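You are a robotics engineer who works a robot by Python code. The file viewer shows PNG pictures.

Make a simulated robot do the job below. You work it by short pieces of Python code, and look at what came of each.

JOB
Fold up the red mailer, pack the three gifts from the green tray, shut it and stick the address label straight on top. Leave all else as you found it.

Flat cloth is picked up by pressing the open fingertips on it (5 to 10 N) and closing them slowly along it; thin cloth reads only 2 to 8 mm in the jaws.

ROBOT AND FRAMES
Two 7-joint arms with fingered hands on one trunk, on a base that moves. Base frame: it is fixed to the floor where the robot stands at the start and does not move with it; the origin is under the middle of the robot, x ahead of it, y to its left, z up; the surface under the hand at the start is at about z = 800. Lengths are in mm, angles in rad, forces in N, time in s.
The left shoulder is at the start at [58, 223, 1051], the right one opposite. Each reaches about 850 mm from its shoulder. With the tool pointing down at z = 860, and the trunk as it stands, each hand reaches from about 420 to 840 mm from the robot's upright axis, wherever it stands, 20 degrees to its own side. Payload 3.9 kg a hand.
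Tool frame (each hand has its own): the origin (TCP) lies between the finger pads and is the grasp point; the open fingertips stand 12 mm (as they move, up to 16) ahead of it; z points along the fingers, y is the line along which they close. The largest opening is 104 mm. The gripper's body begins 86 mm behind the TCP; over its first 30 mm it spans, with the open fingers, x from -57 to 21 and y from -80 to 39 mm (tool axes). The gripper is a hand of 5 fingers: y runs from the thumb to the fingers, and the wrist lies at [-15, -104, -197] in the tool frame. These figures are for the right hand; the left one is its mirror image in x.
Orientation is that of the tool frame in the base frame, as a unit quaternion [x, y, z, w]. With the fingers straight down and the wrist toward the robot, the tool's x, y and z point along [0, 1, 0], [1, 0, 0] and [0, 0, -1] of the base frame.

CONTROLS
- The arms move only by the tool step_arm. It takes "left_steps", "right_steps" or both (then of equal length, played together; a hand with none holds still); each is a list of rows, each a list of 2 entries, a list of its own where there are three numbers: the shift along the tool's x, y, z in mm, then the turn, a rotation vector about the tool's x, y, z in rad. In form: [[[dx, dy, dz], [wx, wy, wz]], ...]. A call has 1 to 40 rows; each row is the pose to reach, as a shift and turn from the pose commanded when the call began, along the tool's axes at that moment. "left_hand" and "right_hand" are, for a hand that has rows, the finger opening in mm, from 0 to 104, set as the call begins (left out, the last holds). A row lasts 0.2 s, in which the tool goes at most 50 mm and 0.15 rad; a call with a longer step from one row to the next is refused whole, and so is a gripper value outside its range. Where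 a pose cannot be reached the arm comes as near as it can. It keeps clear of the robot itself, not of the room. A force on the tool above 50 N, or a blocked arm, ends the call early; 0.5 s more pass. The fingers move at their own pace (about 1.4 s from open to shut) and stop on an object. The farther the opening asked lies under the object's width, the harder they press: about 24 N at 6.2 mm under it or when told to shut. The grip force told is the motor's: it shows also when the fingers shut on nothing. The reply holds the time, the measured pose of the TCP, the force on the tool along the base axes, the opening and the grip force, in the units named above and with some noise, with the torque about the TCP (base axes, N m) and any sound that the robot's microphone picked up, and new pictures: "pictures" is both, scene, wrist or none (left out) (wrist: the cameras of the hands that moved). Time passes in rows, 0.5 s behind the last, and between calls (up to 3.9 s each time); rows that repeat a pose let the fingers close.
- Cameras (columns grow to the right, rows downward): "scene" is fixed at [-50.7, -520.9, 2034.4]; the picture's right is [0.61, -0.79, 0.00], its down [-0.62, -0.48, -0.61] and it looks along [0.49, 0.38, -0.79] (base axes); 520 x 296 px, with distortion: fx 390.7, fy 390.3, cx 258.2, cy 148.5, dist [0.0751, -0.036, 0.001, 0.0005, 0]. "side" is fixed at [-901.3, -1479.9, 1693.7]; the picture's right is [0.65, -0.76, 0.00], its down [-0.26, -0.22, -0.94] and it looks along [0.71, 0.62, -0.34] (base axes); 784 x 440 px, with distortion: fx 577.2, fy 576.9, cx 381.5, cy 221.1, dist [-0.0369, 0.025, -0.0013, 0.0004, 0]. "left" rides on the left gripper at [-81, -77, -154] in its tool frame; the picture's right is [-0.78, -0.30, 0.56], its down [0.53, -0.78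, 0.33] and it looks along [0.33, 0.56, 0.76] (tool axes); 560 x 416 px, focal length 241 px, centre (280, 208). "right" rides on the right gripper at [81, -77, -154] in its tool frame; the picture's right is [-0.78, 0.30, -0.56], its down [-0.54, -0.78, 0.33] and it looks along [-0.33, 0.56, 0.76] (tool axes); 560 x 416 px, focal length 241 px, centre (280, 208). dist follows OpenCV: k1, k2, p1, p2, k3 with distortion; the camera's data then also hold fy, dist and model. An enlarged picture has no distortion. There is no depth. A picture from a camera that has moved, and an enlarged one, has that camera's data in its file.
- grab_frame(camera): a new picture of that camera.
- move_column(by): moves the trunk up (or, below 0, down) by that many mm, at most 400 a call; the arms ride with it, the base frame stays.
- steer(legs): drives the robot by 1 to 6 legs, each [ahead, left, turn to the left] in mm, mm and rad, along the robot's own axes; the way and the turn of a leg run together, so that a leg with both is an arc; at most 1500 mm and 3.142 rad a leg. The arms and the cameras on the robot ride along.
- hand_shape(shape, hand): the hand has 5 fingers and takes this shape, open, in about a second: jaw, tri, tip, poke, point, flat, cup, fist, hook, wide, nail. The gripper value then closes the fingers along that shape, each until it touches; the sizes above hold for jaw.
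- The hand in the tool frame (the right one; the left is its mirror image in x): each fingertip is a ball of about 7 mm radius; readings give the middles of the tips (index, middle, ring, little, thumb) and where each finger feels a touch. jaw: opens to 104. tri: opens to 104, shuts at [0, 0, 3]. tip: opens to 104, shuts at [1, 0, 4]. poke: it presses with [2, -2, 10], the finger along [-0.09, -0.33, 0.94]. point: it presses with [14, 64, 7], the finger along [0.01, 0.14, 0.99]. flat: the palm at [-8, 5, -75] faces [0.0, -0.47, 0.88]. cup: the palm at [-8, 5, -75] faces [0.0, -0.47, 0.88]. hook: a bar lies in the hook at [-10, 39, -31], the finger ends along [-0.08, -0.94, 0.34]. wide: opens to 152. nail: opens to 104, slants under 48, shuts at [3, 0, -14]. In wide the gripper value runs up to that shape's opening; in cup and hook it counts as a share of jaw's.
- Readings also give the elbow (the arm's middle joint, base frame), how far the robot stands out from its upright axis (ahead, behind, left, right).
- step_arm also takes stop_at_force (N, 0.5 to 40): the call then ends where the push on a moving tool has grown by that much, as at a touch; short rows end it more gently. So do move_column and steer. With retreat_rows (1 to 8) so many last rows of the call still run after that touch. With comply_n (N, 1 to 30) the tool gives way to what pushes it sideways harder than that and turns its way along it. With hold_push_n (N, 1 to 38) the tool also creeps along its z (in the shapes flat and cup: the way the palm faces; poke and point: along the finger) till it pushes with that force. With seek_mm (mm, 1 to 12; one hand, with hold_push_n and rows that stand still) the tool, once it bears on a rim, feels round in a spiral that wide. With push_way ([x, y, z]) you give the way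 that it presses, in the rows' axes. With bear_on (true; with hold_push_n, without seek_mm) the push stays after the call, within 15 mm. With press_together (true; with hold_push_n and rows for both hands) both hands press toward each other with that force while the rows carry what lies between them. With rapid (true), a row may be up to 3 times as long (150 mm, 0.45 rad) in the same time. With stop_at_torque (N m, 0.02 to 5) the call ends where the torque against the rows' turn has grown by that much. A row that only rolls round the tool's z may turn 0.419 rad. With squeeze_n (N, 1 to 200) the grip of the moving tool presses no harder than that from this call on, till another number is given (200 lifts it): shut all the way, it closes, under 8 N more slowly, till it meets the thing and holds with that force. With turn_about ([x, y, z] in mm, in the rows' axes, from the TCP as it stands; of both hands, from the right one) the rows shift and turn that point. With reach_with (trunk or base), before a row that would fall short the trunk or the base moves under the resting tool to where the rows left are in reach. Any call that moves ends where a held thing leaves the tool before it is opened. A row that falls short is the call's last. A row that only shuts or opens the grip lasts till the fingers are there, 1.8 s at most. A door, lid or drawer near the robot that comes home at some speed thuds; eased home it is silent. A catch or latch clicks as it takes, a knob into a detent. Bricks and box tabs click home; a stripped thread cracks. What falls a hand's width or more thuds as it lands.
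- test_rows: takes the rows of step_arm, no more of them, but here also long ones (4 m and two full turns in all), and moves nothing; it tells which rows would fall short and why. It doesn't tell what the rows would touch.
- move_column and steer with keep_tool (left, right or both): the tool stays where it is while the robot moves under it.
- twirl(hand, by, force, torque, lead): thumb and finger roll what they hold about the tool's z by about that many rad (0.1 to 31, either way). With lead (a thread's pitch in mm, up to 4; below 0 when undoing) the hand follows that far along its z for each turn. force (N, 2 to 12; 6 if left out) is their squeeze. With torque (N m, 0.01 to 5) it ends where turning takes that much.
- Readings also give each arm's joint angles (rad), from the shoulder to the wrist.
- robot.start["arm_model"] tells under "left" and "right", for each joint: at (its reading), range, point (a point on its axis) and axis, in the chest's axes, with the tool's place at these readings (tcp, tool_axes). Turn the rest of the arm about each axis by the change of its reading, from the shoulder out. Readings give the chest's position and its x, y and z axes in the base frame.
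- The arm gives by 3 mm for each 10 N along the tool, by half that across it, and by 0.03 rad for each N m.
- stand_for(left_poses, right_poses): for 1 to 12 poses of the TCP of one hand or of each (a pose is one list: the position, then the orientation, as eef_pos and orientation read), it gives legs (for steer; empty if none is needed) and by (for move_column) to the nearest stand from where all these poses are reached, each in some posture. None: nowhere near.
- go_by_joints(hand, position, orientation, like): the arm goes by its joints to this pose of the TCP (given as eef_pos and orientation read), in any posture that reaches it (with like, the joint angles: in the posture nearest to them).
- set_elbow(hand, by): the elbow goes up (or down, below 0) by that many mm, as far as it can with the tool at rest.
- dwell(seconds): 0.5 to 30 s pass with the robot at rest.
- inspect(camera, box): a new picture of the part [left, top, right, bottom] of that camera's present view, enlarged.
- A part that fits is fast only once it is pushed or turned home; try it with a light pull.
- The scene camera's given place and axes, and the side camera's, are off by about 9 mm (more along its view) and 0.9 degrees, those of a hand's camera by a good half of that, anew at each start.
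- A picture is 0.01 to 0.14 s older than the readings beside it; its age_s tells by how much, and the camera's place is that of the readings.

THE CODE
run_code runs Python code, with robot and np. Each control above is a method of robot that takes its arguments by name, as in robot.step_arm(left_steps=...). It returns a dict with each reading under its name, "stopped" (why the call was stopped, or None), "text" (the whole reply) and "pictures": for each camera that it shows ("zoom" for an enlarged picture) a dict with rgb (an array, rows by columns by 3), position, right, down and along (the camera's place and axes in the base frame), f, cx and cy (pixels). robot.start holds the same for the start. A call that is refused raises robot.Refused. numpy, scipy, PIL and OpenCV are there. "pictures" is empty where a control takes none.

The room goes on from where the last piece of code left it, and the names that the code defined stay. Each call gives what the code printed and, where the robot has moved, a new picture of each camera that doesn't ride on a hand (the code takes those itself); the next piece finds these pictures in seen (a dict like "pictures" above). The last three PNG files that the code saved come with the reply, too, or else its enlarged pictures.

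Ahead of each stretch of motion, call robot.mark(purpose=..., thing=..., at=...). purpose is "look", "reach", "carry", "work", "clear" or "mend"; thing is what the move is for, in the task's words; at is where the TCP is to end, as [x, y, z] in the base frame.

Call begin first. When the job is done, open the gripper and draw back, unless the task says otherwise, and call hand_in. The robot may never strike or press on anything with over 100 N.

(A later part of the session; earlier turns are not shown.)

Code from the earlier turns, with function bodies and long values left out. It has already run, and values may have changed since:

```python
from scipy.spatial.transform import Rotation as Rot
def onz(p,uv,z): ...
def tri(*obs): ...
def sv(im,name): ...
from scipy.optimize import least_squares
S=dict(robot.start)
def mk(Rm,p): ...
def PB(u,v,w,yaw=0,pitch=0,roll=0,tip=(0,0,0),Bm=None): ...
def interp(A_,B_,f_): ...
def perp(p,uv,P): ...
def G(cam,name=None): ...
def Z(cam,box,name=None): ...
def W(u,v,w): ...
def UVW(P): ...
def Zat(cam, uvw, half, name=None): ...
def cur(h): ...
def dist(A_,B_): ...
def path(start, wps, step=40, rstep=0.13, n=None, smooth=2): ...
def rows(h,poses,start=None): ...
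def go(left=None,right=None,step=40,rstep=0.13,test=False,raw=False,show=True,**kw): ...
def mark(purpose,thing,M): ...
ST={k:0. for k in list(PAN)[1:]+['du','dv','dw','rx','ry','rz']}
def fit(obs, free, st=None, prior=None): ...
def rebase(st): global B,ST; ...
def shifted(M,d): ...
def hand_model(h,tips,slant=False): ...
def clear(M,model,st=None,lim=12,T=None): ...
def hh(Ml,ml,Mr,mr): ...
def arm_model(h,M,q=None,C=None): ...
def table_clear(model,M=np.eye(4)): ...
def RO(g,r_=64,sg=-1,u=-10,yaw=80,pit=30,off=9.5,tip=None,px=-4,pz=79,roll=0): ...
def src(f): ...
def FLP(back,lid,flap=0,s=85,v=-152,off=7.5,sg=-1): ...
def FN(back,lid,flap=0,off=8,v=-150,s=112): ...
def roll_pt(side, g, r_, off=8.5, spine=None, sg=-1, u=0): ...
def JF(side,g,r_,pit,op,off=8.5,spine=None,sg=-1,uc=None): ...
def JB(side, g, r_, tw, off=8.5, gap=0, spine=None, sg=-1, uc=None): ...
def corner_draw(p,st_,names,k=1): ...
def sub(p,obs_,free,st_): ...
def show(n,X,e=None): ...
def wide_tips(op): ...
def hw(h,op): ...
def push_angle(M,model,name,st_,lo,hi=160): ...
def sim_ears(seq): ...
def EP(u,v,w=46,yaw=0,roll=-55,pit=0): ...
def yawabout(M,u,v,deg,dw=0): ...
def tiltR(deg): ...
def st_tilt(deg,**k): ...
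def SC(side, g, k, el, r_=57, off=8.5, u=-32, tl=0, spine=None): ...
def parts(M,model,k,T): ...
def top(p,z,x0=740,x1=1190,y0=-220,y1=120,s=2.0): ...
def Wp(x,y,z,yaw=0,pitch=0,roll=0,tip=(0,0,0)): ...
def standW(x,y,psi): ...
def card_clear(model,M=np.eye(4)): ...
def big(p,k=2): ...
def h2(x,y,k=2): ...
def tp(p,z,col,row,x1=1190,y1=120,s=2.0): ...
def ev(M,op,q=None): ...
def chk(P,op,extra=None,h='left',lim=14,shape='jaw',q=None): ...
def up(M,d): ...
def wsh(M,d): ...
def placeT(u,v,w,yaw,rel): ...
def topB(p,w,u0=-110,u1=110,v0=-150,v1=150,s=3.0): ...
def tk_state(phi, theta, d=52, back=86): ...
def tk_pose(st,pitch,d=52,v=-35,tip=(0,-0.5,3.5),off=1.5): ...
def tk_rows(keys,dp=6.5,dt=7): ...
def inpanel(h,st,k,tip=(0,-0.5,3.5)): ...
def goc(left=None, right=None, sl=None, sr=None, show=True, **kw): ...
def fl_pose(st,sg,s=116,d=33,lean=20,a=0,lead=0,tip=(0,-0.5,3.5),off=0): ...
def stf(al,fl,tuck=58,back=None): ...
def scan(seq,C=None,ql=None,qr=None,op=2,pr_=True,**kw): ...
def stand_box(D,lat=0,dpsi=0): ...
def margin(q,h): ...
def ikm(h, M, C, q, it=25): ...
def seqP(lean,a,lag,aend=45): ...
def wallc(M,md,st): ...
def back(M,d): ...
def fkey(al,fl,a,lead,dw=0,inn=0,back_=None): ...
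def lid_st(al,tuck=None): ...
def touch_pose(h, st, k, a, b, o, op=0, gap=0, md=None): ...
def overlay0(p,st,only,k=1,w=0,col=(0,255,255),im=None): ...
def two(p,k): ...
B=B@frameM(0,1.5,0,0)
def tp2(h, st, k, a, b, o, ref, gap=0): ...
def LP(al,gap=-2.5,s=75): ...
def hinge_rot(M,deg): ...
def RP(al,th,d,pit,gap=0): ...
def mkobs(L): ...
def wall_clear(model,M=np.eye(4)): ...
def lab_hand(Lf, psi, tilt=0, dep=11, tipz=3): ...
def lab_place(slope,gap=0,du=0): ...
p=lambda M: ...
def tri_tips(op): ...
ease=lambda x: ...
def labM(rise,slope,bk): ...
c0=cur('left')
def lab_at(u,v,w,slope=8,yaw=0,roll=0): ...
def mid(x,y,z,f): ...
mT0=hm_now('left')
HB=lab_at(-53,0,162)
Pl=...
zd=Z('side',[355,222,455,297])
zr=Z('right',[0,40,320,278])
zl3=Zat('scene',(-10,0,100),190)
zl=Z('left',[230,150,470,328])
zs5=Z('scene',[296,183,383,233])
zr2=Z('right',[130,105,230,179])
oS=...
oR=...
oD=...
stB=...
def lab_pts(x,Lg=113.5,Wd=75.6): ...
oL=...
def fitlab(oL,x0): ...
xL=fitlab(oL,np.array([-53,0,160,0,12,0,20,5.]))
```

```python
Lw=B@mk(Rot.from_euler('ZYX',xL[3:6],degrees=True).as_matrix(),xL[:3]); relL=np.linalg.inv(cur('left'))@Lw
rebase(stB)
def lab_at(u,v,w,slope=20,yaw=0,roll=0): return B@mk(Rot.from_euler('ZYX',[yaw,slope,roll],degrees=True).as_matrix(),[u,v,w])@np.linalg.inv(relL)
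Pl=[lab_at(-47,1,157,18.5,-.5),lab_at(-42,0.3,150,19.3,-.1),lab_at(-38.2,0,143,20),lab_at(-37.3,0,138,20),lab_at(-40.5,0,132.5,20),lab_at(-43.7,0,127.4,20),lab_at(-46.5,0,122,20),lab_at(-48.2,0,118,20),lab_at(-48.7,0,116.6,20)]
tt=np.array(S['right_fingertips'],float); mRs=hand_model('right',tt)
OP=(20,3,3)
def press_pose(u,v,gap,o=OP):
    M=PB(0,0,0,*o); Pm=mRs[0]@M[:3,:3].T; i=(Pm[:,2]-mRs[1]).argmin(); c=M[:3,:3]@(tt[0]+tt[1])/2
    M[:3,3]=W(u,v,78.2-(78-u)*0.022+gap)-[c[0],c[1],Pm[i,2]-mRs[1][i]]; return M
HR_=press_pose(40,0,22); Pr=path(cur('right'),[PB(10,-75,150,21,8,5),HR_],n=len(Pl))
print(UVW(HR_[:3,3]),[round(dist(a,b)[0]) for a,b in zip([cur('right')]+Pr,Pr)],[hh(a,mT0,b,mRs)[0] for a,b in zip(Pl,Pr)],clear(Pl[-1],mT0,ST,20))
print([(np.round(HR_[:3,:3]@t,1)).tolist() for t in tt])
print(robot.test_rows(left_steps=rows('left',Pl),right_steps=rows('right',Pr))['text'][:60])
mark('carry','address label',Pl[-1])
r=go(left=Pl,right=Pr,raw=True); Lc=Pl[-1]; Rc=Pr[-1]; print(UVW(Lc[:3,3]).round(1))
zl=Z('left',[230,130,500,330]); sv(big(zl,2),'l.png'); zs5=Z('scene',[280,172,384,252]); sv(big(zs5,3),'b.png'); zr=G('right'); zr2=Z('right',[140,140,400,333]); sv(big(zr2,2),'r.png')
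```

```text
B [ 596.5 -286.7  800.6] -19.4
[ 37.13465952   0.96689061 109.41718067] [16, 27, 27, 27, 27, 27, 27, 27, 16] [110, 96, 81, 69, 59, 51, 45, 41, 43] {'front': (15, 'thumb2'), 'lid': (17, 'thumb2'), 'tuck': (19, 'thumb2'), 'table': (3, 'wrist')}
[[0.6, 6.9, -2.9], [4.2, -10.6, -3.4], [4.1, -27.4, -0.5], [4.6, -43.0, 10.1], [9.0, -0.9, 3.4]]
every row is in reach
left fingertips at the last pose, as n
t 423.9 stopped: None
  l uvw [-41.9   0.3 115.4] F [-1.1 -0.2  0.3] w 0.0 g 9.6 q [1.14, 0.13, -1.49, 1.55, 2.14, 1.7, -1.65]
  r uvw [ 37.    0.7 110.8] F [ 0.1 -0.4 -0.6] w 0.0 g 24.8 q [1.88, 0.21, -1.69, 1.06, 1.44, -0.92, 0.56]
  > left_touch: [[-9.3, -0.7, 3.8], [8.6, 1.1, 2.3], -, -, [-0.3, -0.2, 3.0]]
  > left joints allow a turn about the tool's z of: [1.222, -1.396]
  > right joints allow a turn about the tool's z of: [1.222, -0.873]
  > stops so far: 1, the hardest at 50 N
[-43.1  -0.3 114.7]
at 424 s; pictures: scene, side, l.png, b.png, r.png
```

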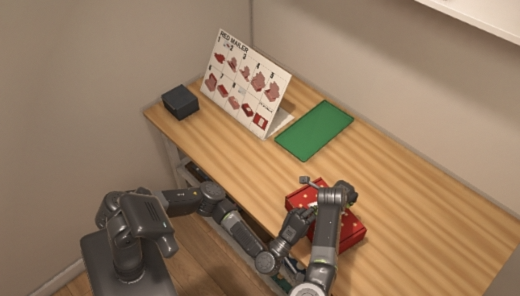

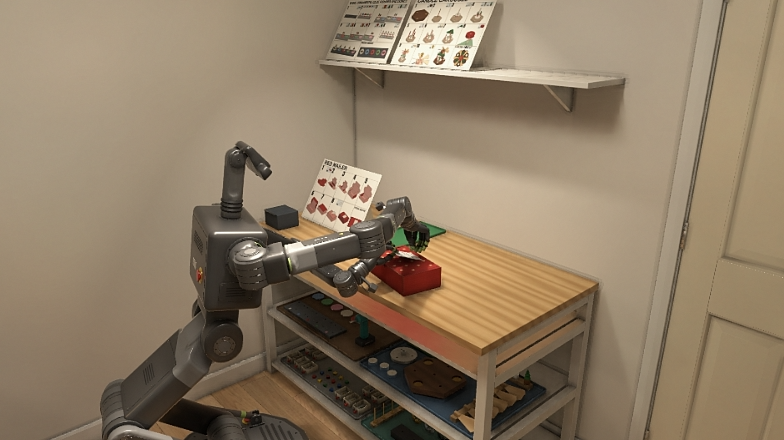

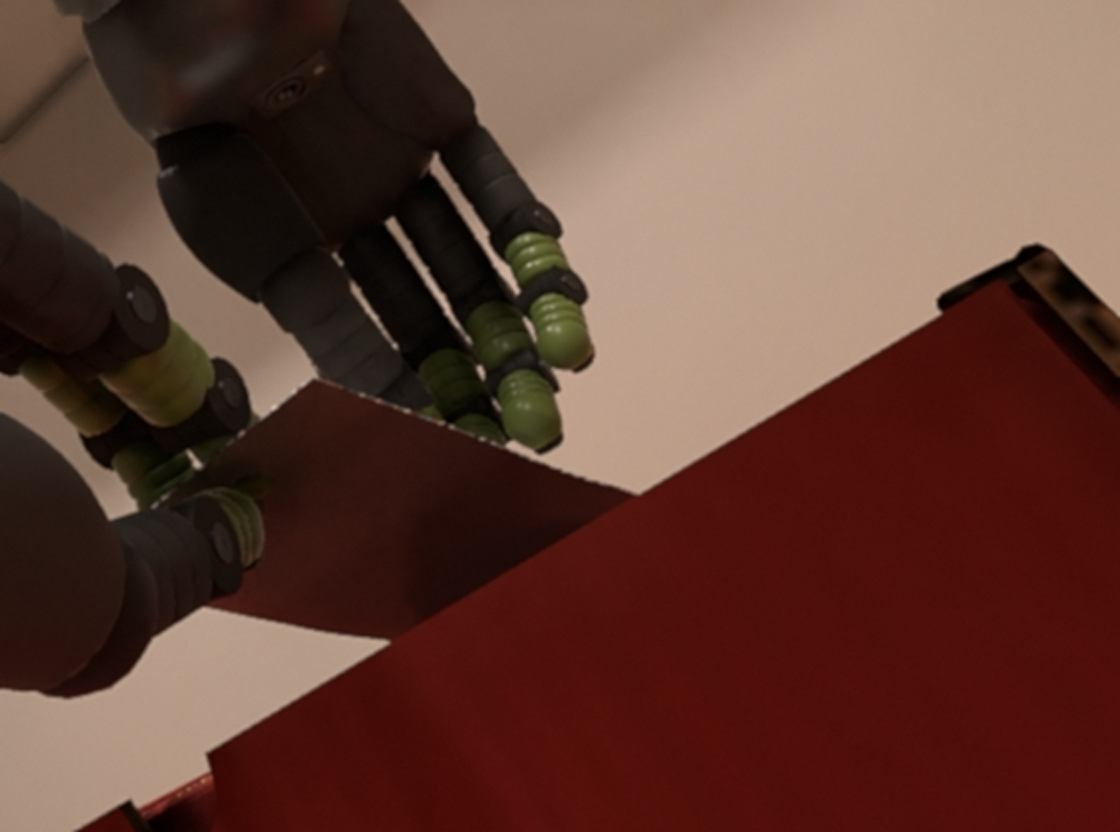

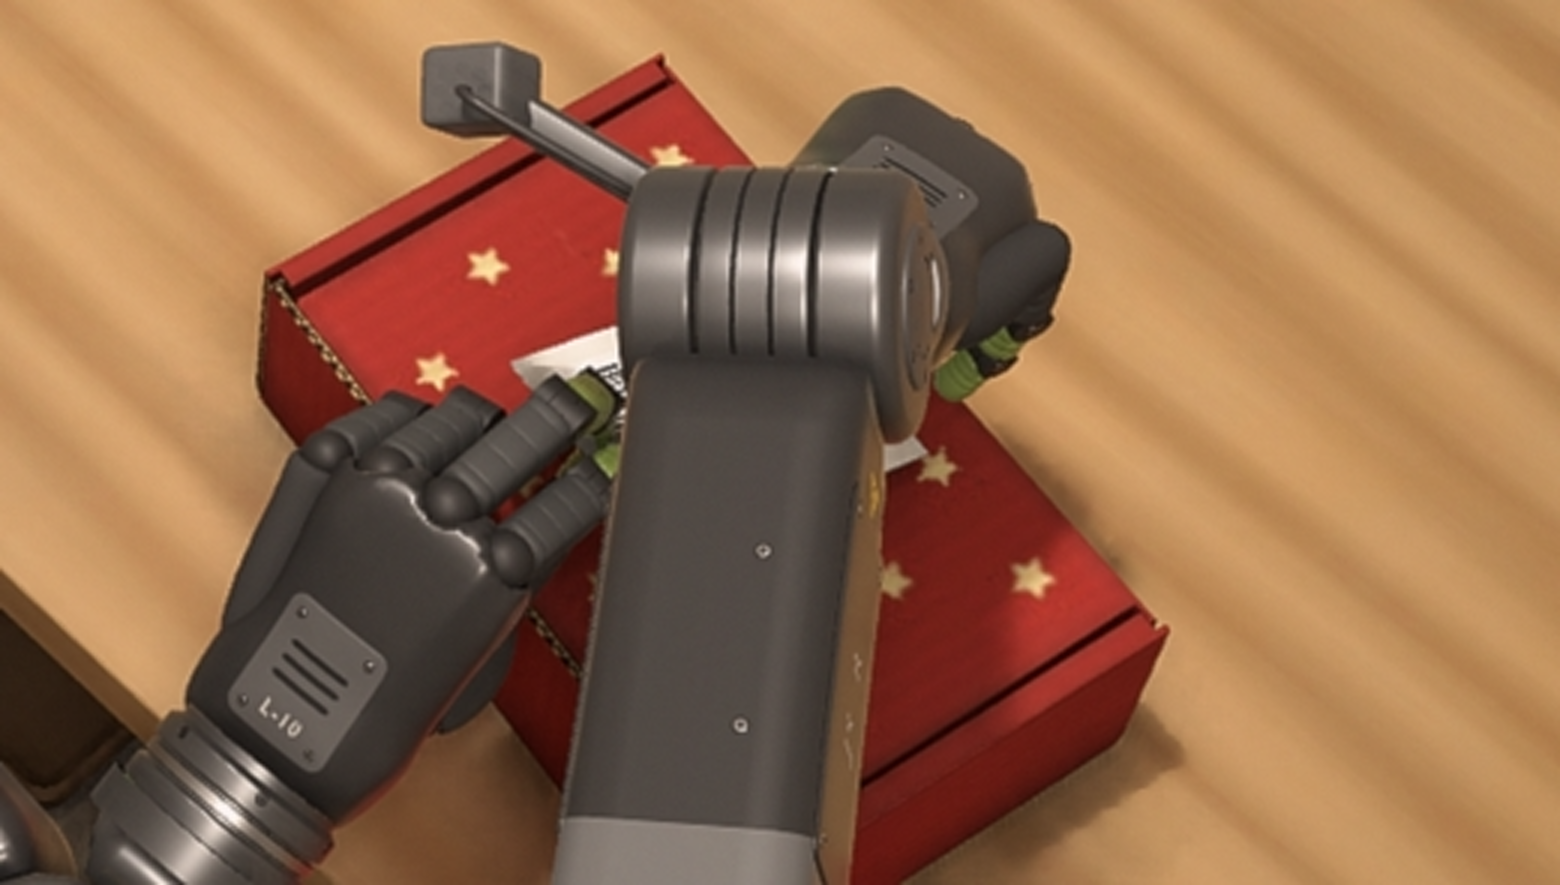

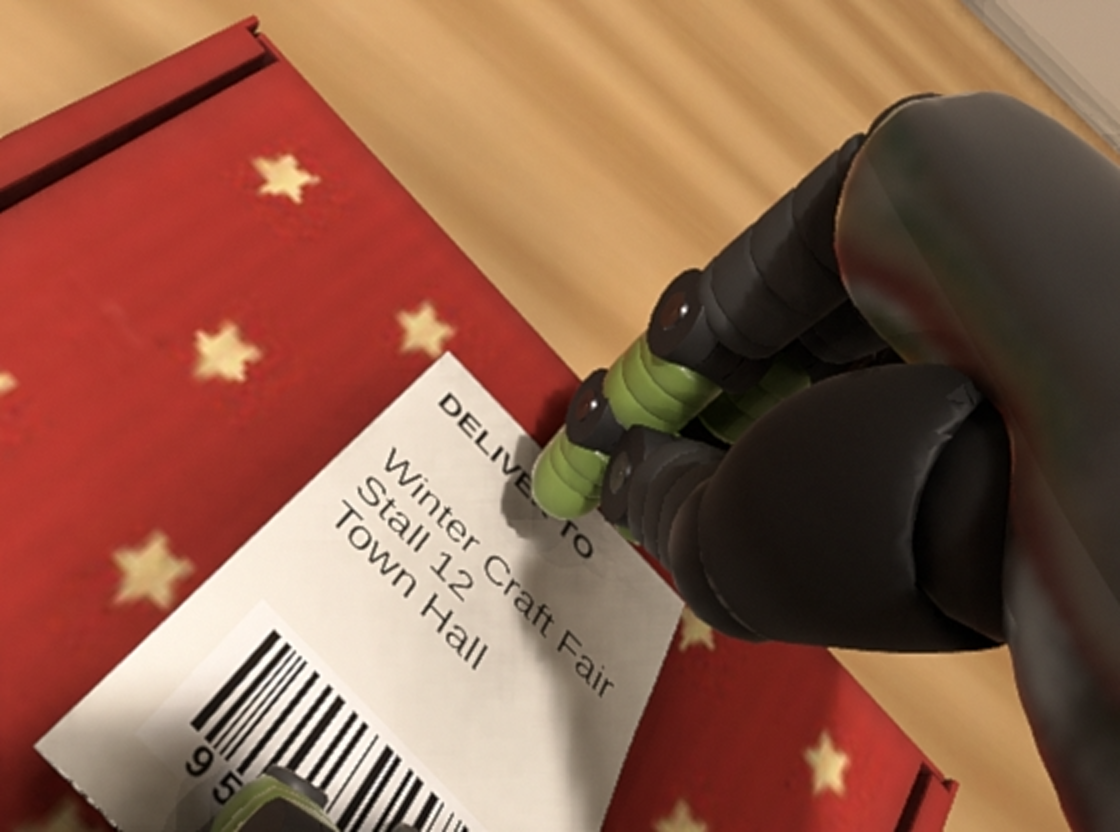

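```python
zt=B[2,3]
for nm,p_,uv,w_ in [('box LB',zr2,h2(253,16),79),('box RB',zr2,h2(958,782),79),('lab FL',zr2,h2(448,351),78.2),('lab FR',zr2,h2(687,601),78.2),('lab NL',zr2,h2(35,747),117),('back edge',zr2,h2(300,82),78.5),('back edge',zr2,h2(560,360),78.5),('back edge',zr2,h2(900,730),78.5),
   ('s LB',zs5,h2(661,54,3),79),('s RB',zs5,h2(1169,628,3),79),('s LF',zs5,h2(264,274,3),79),('s lab FR',zs5,h2(928,455,3),78.2),('s lab NL',zs5,h2(510,361,3),117)]:
    print(nm,UVW(onz(p_,uv,zt+w_)).round(1))
print('NL',UVW(tri((zr2,h2(35,747)),(zs5,h2(510,361,3)))[0]).round(1))
zd=Z('side',[362,232,452,298]); sv(big(zd,2),'a.png')
```

```text
box LB [ 76.6 122.2  79. ]
box RB [  76.9 -120.3   79. ]
lab FL [54.7 38.  78.2]
lab FR [ 56.  -38.3  78.2]
lab NL [-51.6  37.1 117. ]
back edge [ 74.1 104.3  78.5]
back edge [75.  19.1 78.5]
back edge [  75.  -100.6   78.5]
s LB [ 77.5 121.6  79. ]
s RB [  78.  -121.2   79. ]
s LF [-78.7 121.6  79. ]
s lab FR [ 55.8 -38.3  78.2]
s lab NL [-48.7  39.2 117. ]
NL [-51.8  36.9 123.1]
at 424 s; pictures: a.png
```

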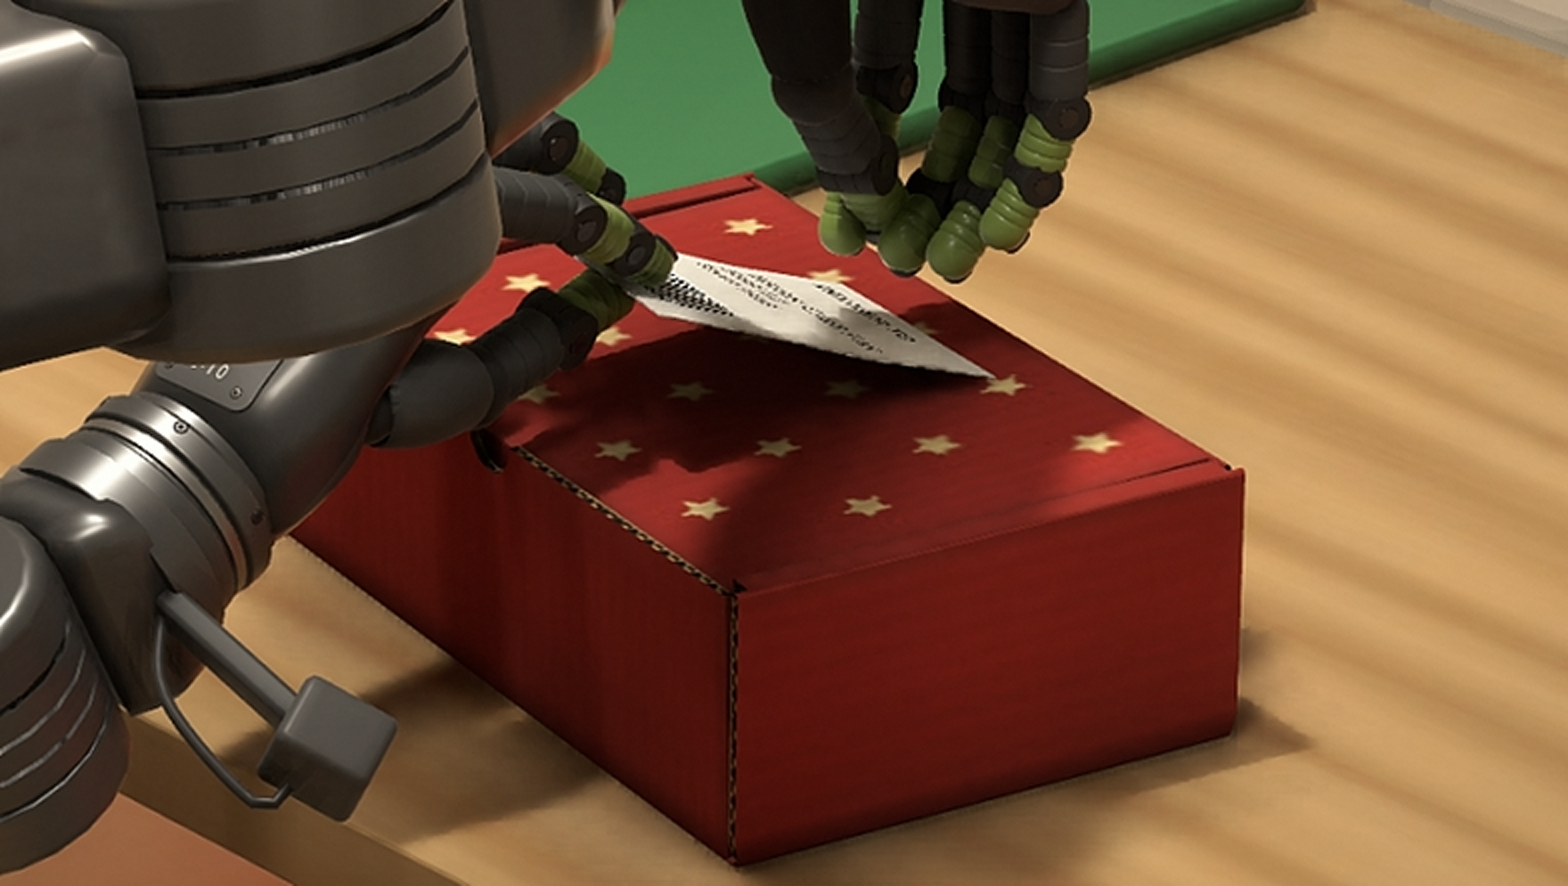

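```python
c0=cur('left'); tgt=yawabout(shifted(c0,(2.5,0.3,-6)),55,0,-0.5)
Pl=[c0,interp(c0,tgt,.3),interp(c0,tgt,.8),tgt,tgt]
Pr=[press_pose(41,0,g) for g in(13,6,2,-1.5,-4.5)]
mark('work','address label',Pr[-1])
r=go(left=Pl,right=Pr,raw=True); Lc=Pl[-1]; Rc=Pr[-1]; print(UVW(Rc[:3,3]).round(1),[l for l in r['text'].split('\n') if 'heard' in l])
zd=Z('side',[362,232,452,298]); sv(big(zd,2),'a.png'); zr2=Z('right',[110,125,420,355]); sv(big(zr2,2),'r.png')
```

```text
t 425.0 stopped: None
  l uvw [-4.190e+01 -1.000e-01  1.098e+02] F [-0.2 -0.4  0. ] w 0.0 g 10.0 q [1.14, 0.14, -1.49, 1.53, 2.14, 1.68, -1.63]
  r uvw [38.   1.5 87.3] F [0.9 0.6 7.1] w 0.0 g 24.6 q [1.84, 0.21, -1.7, 1.07, 1.39, -0.88, 0.58]
  > left_touch: [[-8.7, 0.1, 3.4], [9.2, 1.7, 1.4], -, -, [0.5, 0.0, 2.5]]
  > left joints allow a turn about the tool's z of: [1.222, -1.396]
  > right joints allow a turn about the tool's z of: [1.222, -0.873]
  > stops so far: 1, the hardest at 50 N
[38.1  1.  82.9] []
at 425 s; pictures: scene, side, a.png, r.png
```

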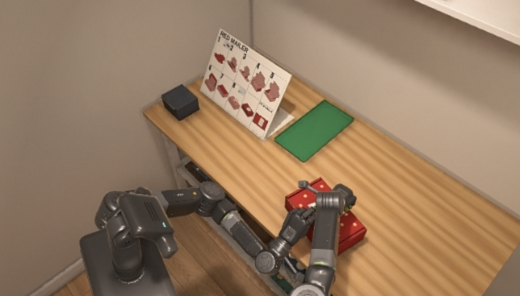

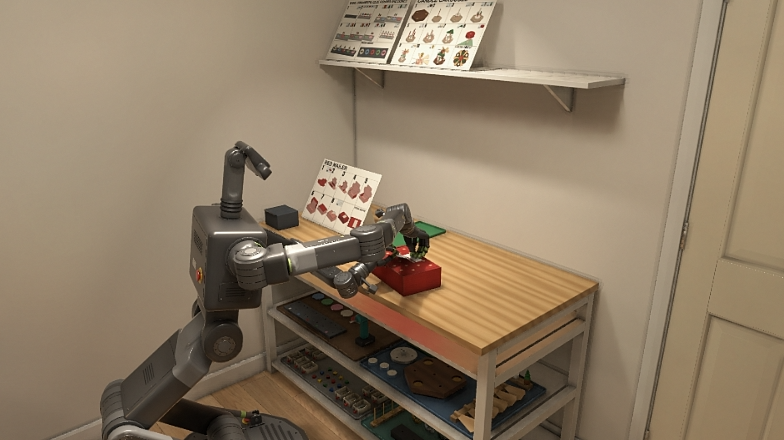

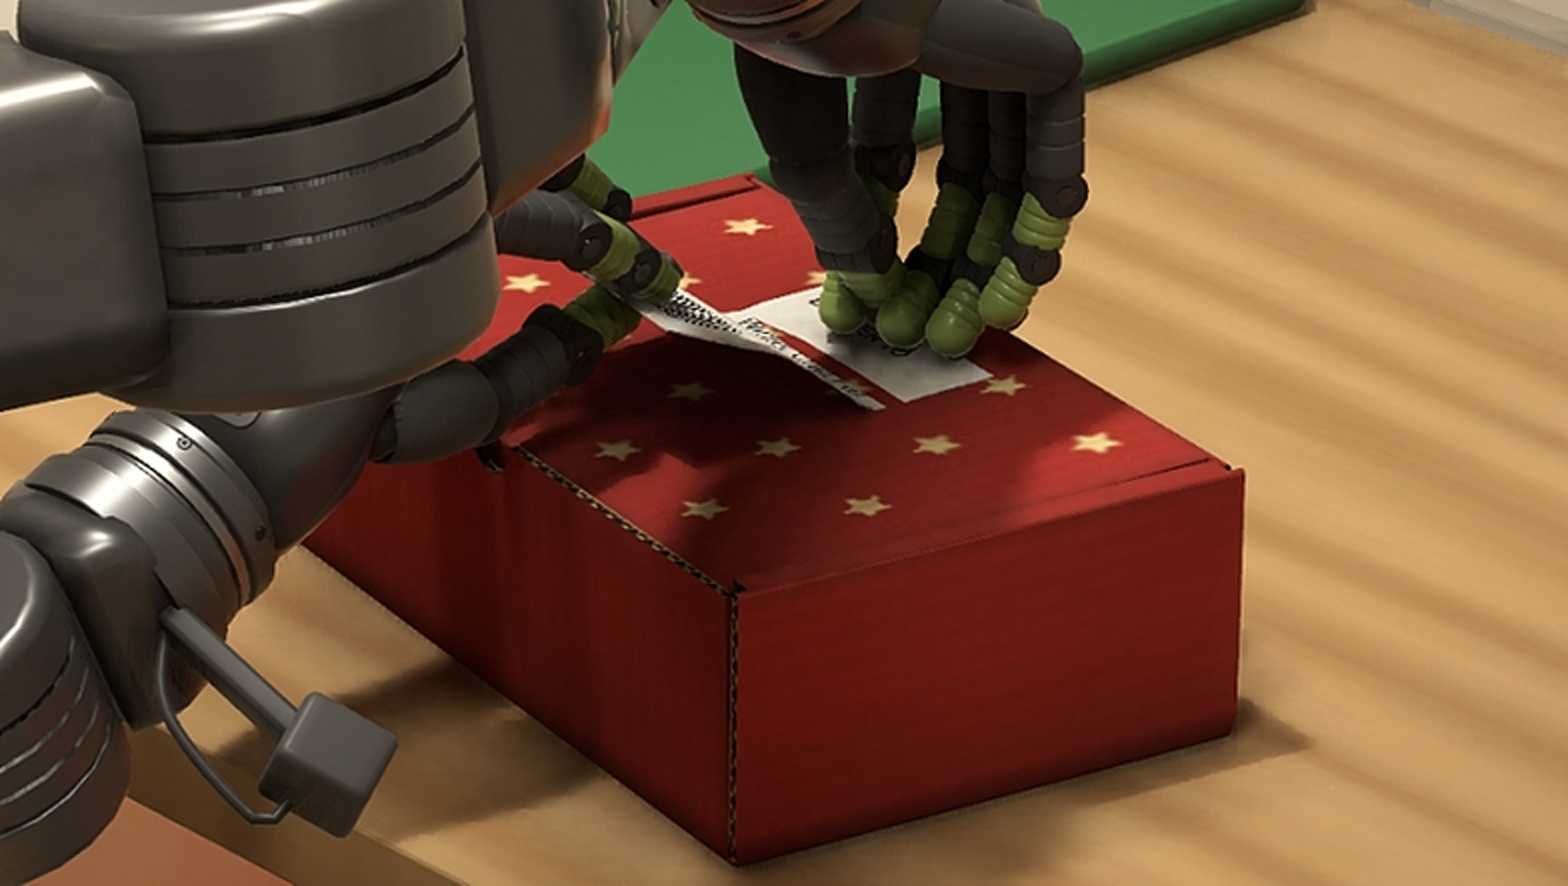

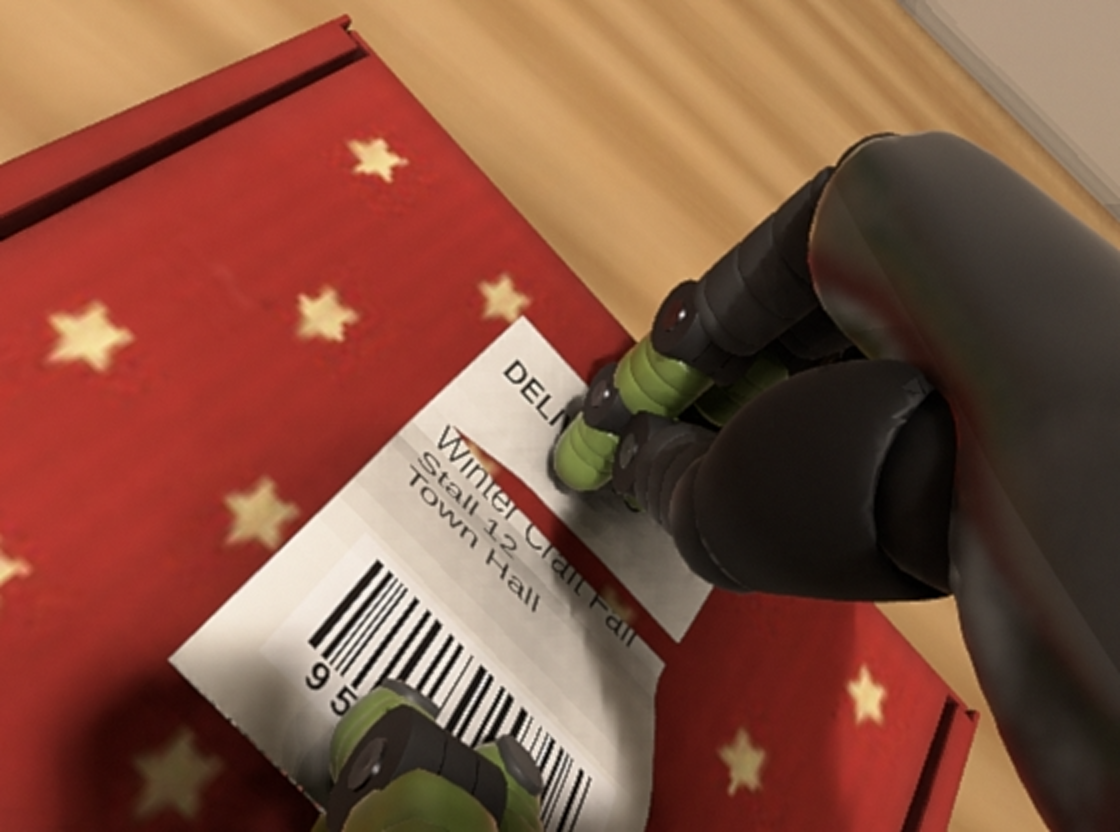

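```python
c0=cur('left'); LEND=shifted(c0,(-105,105,55))
Pl=[shifted(c0,(-1,0,0.5)),shifted(c0,(-8,0,1)),shifted(c0,(-22,0,2)),shifted(c0,(-42,3,5))]+path(shifted(c0,(-42,3,5)),[shifted(c0,(-75,30,22)),LEND],step=32)
q=np.array(S['left_joint angles']); m10=hand_model('left',tri_tips(12))
for M in Pl:
    am,q,e=arm_model('left',M,q); print(UVW(M[:3,3]).round(0),round(e),q.round(1),{k:v for k,v in clear(M,m10,ST,12).items() if k!='table'},table_clear(m10,M)[0],table_clear(am)[0])
mark('clear','address label',LEND)
r=go(left=Pl,raw=True,left_hand=12)
zd=Z('side',[362,232,452,298]); sv(big(zd,2),'a.png'); zr2=Z('right',[110,125,480,400]); sv(big(zr2,2),'r.png')
```

```text
[-43.  -0. 110.] 0 [ 1.1  0.1 -1.5  1.5  2.1  1.7 -1.6] {'front': (6, 'thumb2'), 'lid': (7, 'thumb2'), 'tuck': (9, 'thumb2')} 58 62
[-50.  -0. 111.] 0 [ 1.1  0.1 -1.5  1.6  2.1  1.7 -1.6] {'front': (6, 'thumb2'), 'lid': (8, 'thumb2'), 'tuck': (9, 'thumb2')} 62 62
[-64.  -0. 112.] 0 [ 1.1  0.1 -1.5  1.6  2.1  1.7 -1.7] {'front': (8, 'thumb2'), 'lid': (11, 'thumb3')} 69 63
[-84.   3. 115.] 0 [ 1.1  0.2 -1.5  1.7  2.1  1.8 -1.7] {} 82 64
[-98.  14. 122.] 0 [ 1.1  0.2 -1.5  1.8  2.1  1.8 -1.8] {} 93 63
[-119.   34.  134.] 0 [ 1.1  0.3 -1.5  1.9  2.1  1.8 -1.8] {} 105 62
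[-129.   61.  146.] 0 [ 1.1  0.3 -1.5  2.   2.1  1.9 -1.8] {} 117 63
[-140.   89.  158.] 0 [ 1.1  0.4 -1.5  2.1  2.1  1.9 -1.9] {} 129 66
[-147.  105.  165.] 0 [ 1.1  0.5 -1.5  2.2  2.1  1.9 -1.9] {} 136 69
t 427.9 stopped: None
  l uvw [-145.7  104.8  165.3] F [ 0.2  0.5 -0.2] w 12.7 g 0.0 q [0.92, 0.45, -1.32, 2.19, 1.98, 1.7, -1.98]
  r uvw [37.8  1.2 87. ] F [0.  1.5 6.9] w 0.0 g 24.1 q [1.84, 0.21, -1.7, 1.06, 1.4, -0.88, 0.58]
  > left_touch: [-, -, -, -, [-1.4, -6.6, 4.0]]
  > left joints allow a turn about the tool's z of: [1.222, -1.571]
  > stops so far: 1, the hardest at 50 N
at 428 s; pictures: scene, side, a.png, r.png
```

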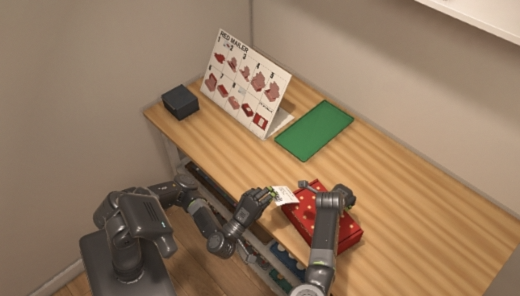

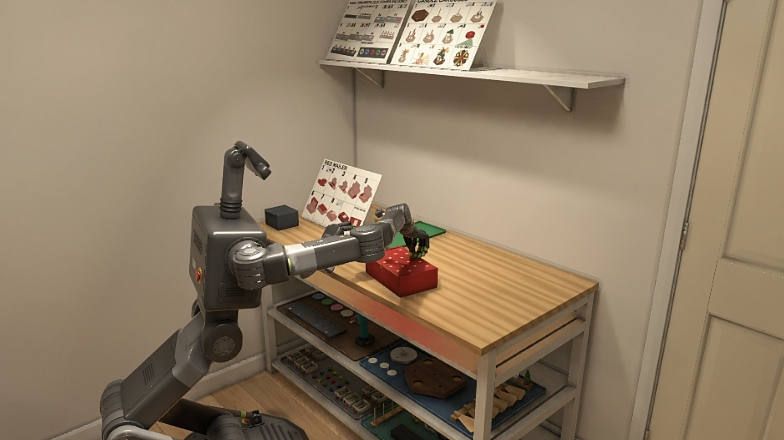

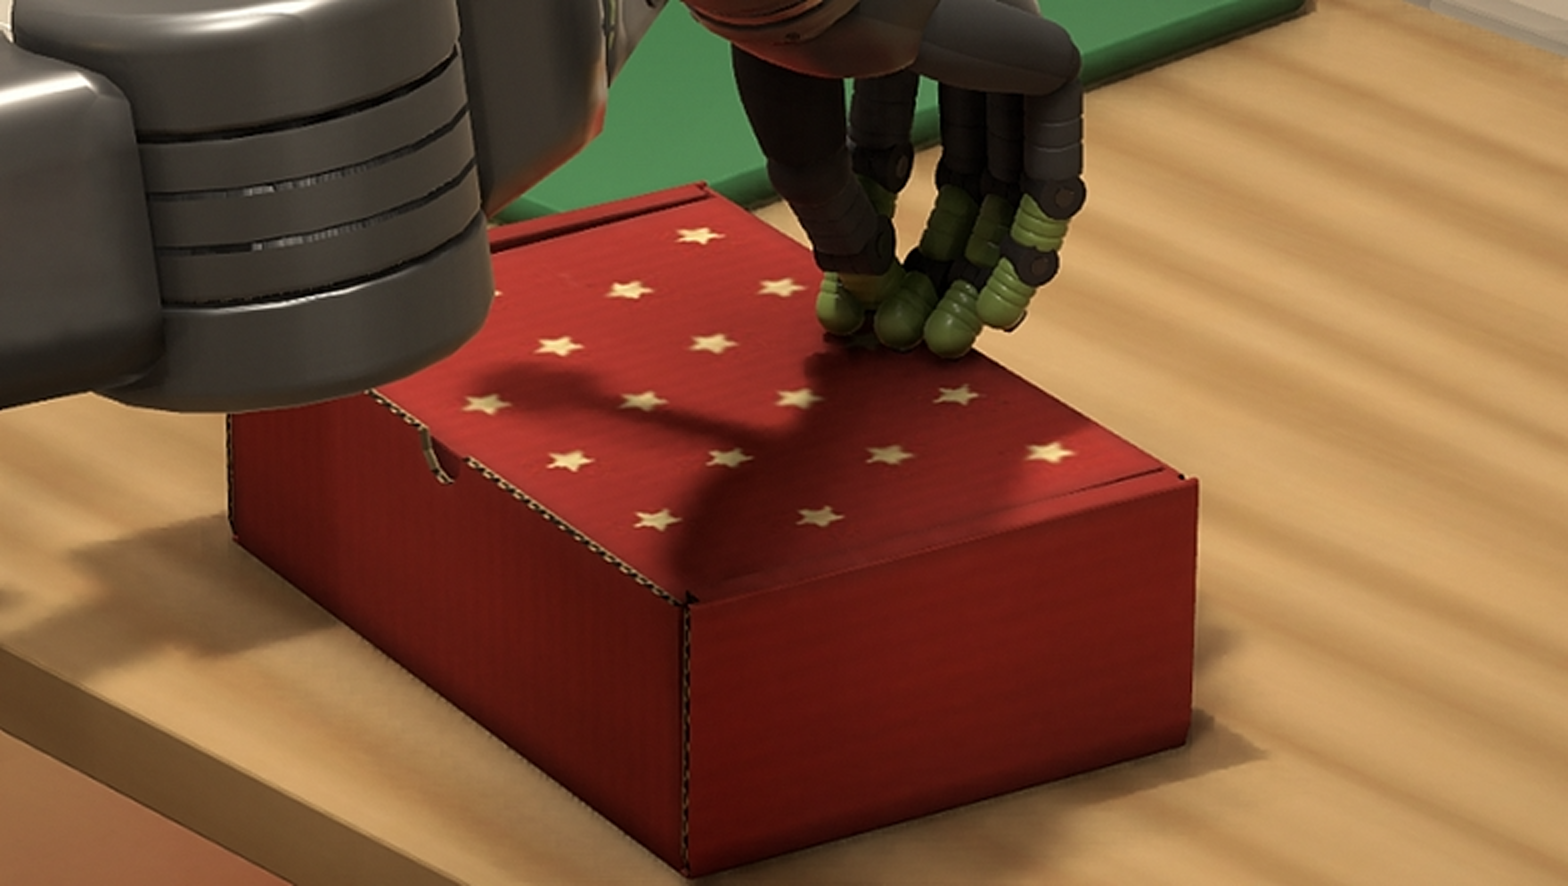

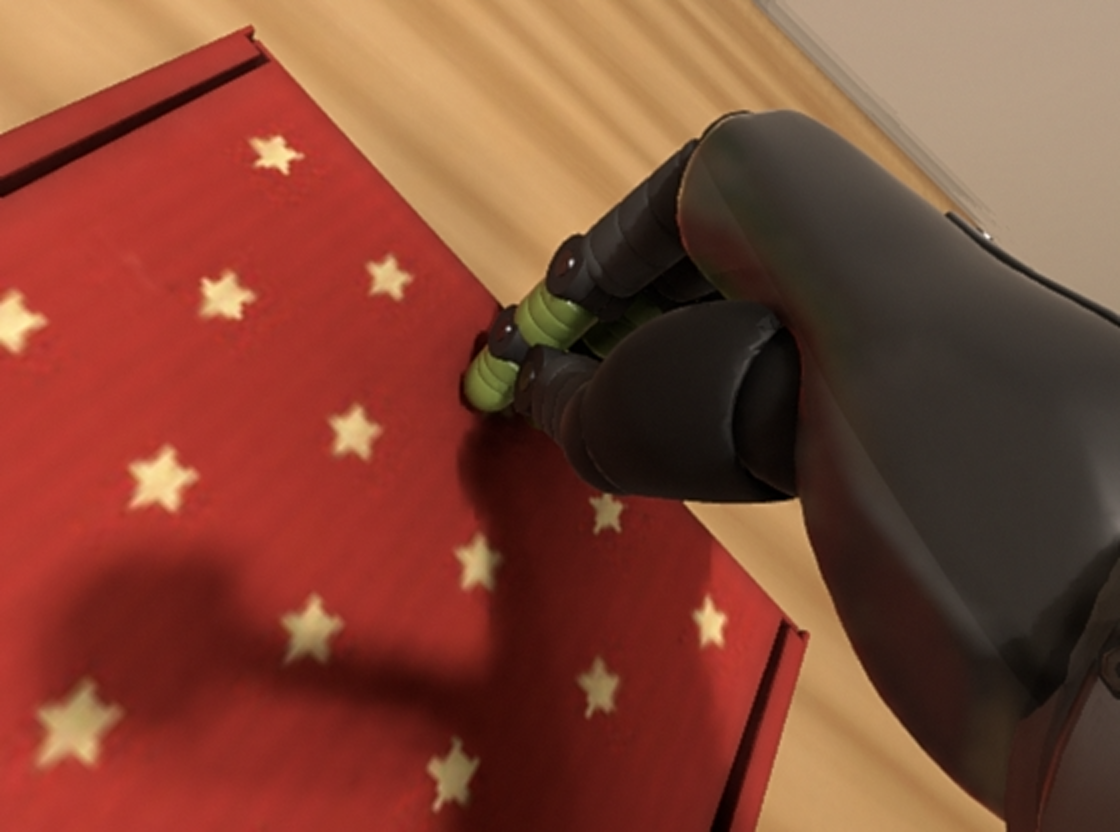

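```python
print(r['text'])
zl=Z('left',[200,130,500,353]); sv(big(zl,2),'l.png'); zs5=Z('scene',[240,172,330,223]); sv(big(zs5,3),'b.png'); pr=G('right'); sv(big(pr,2),'r.png')
```

```text
t: 427.9
left_eef_pos: [493.9, -139.4, 965.9]
left_orientation: [0.584, 0.522, 0.432, 0.447]
left_force: [0.3, 0.4, -0.2]
left_moment: [-0.01, -0.01, 0.01]
left_gripper_width: 12.7
left_grip_force: 0.0
left_shape: tri
left_fingertips: [[-8.7, 12.9, 4.4], [8.5, 13.0, 3.7], [24.0, -7.0, -55.6], [35.9, -8.4, -61.3], [-0.1, -13.3, 3.0]]
left_touch: [-, -, -, -, [-1.4, -6.6, 4.0]]
left_joint angles: [0.925, 0.449, -1.321, 2.189, 1.981, 1.703, -1.977]
left_elbow: [374.1, 178.2, 838.5]
right_eef_pos: [632.6, -298.1, 887.6]
right_orientation: [0.703, 0.71, 0.038, 0.003]
right_force: [0.5, 1.4, 6.9]
right_moment: [-0.1, 0.01, 0.02]
right_gripper_width: 0.0
right_grip_force: 24.1
right_shape: jaw
right_fingertips: [[6.7, 0.5, 3.3], [-12.0, 2.9, 1.9], [-27.4, 3.9, -0.7], [-42.5, 4.8, -12.1], [-1.5, 9.4, -1.5]]
right_joint angles: [1.838, 0.206, -1.702, 1.065, 1.395, -0.881, 0.581]
right_elbow: [234.5, -435.4, 1088.2]
left joints allow a turn about the tool's z of: [1.222, -1.571]
trunk travel left (down, up): [-180.0, 211.0]
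robot x, y, heading: [-8.2, -40.4, -0.393]
stands out: [742.0, 422.0, 414.0, 343.0]
chest position: [6.7, -47.0, 1062.6]
chest axes: [[0.9106, -0.3811, -0.1598], [0.386, 0.9225, -0.0003], [0.1475, -0.0614, 0.9872]]
stops so far: 1, the hardest at 50 N
at 428 s; pictures: l.png, b.png, r.png
```

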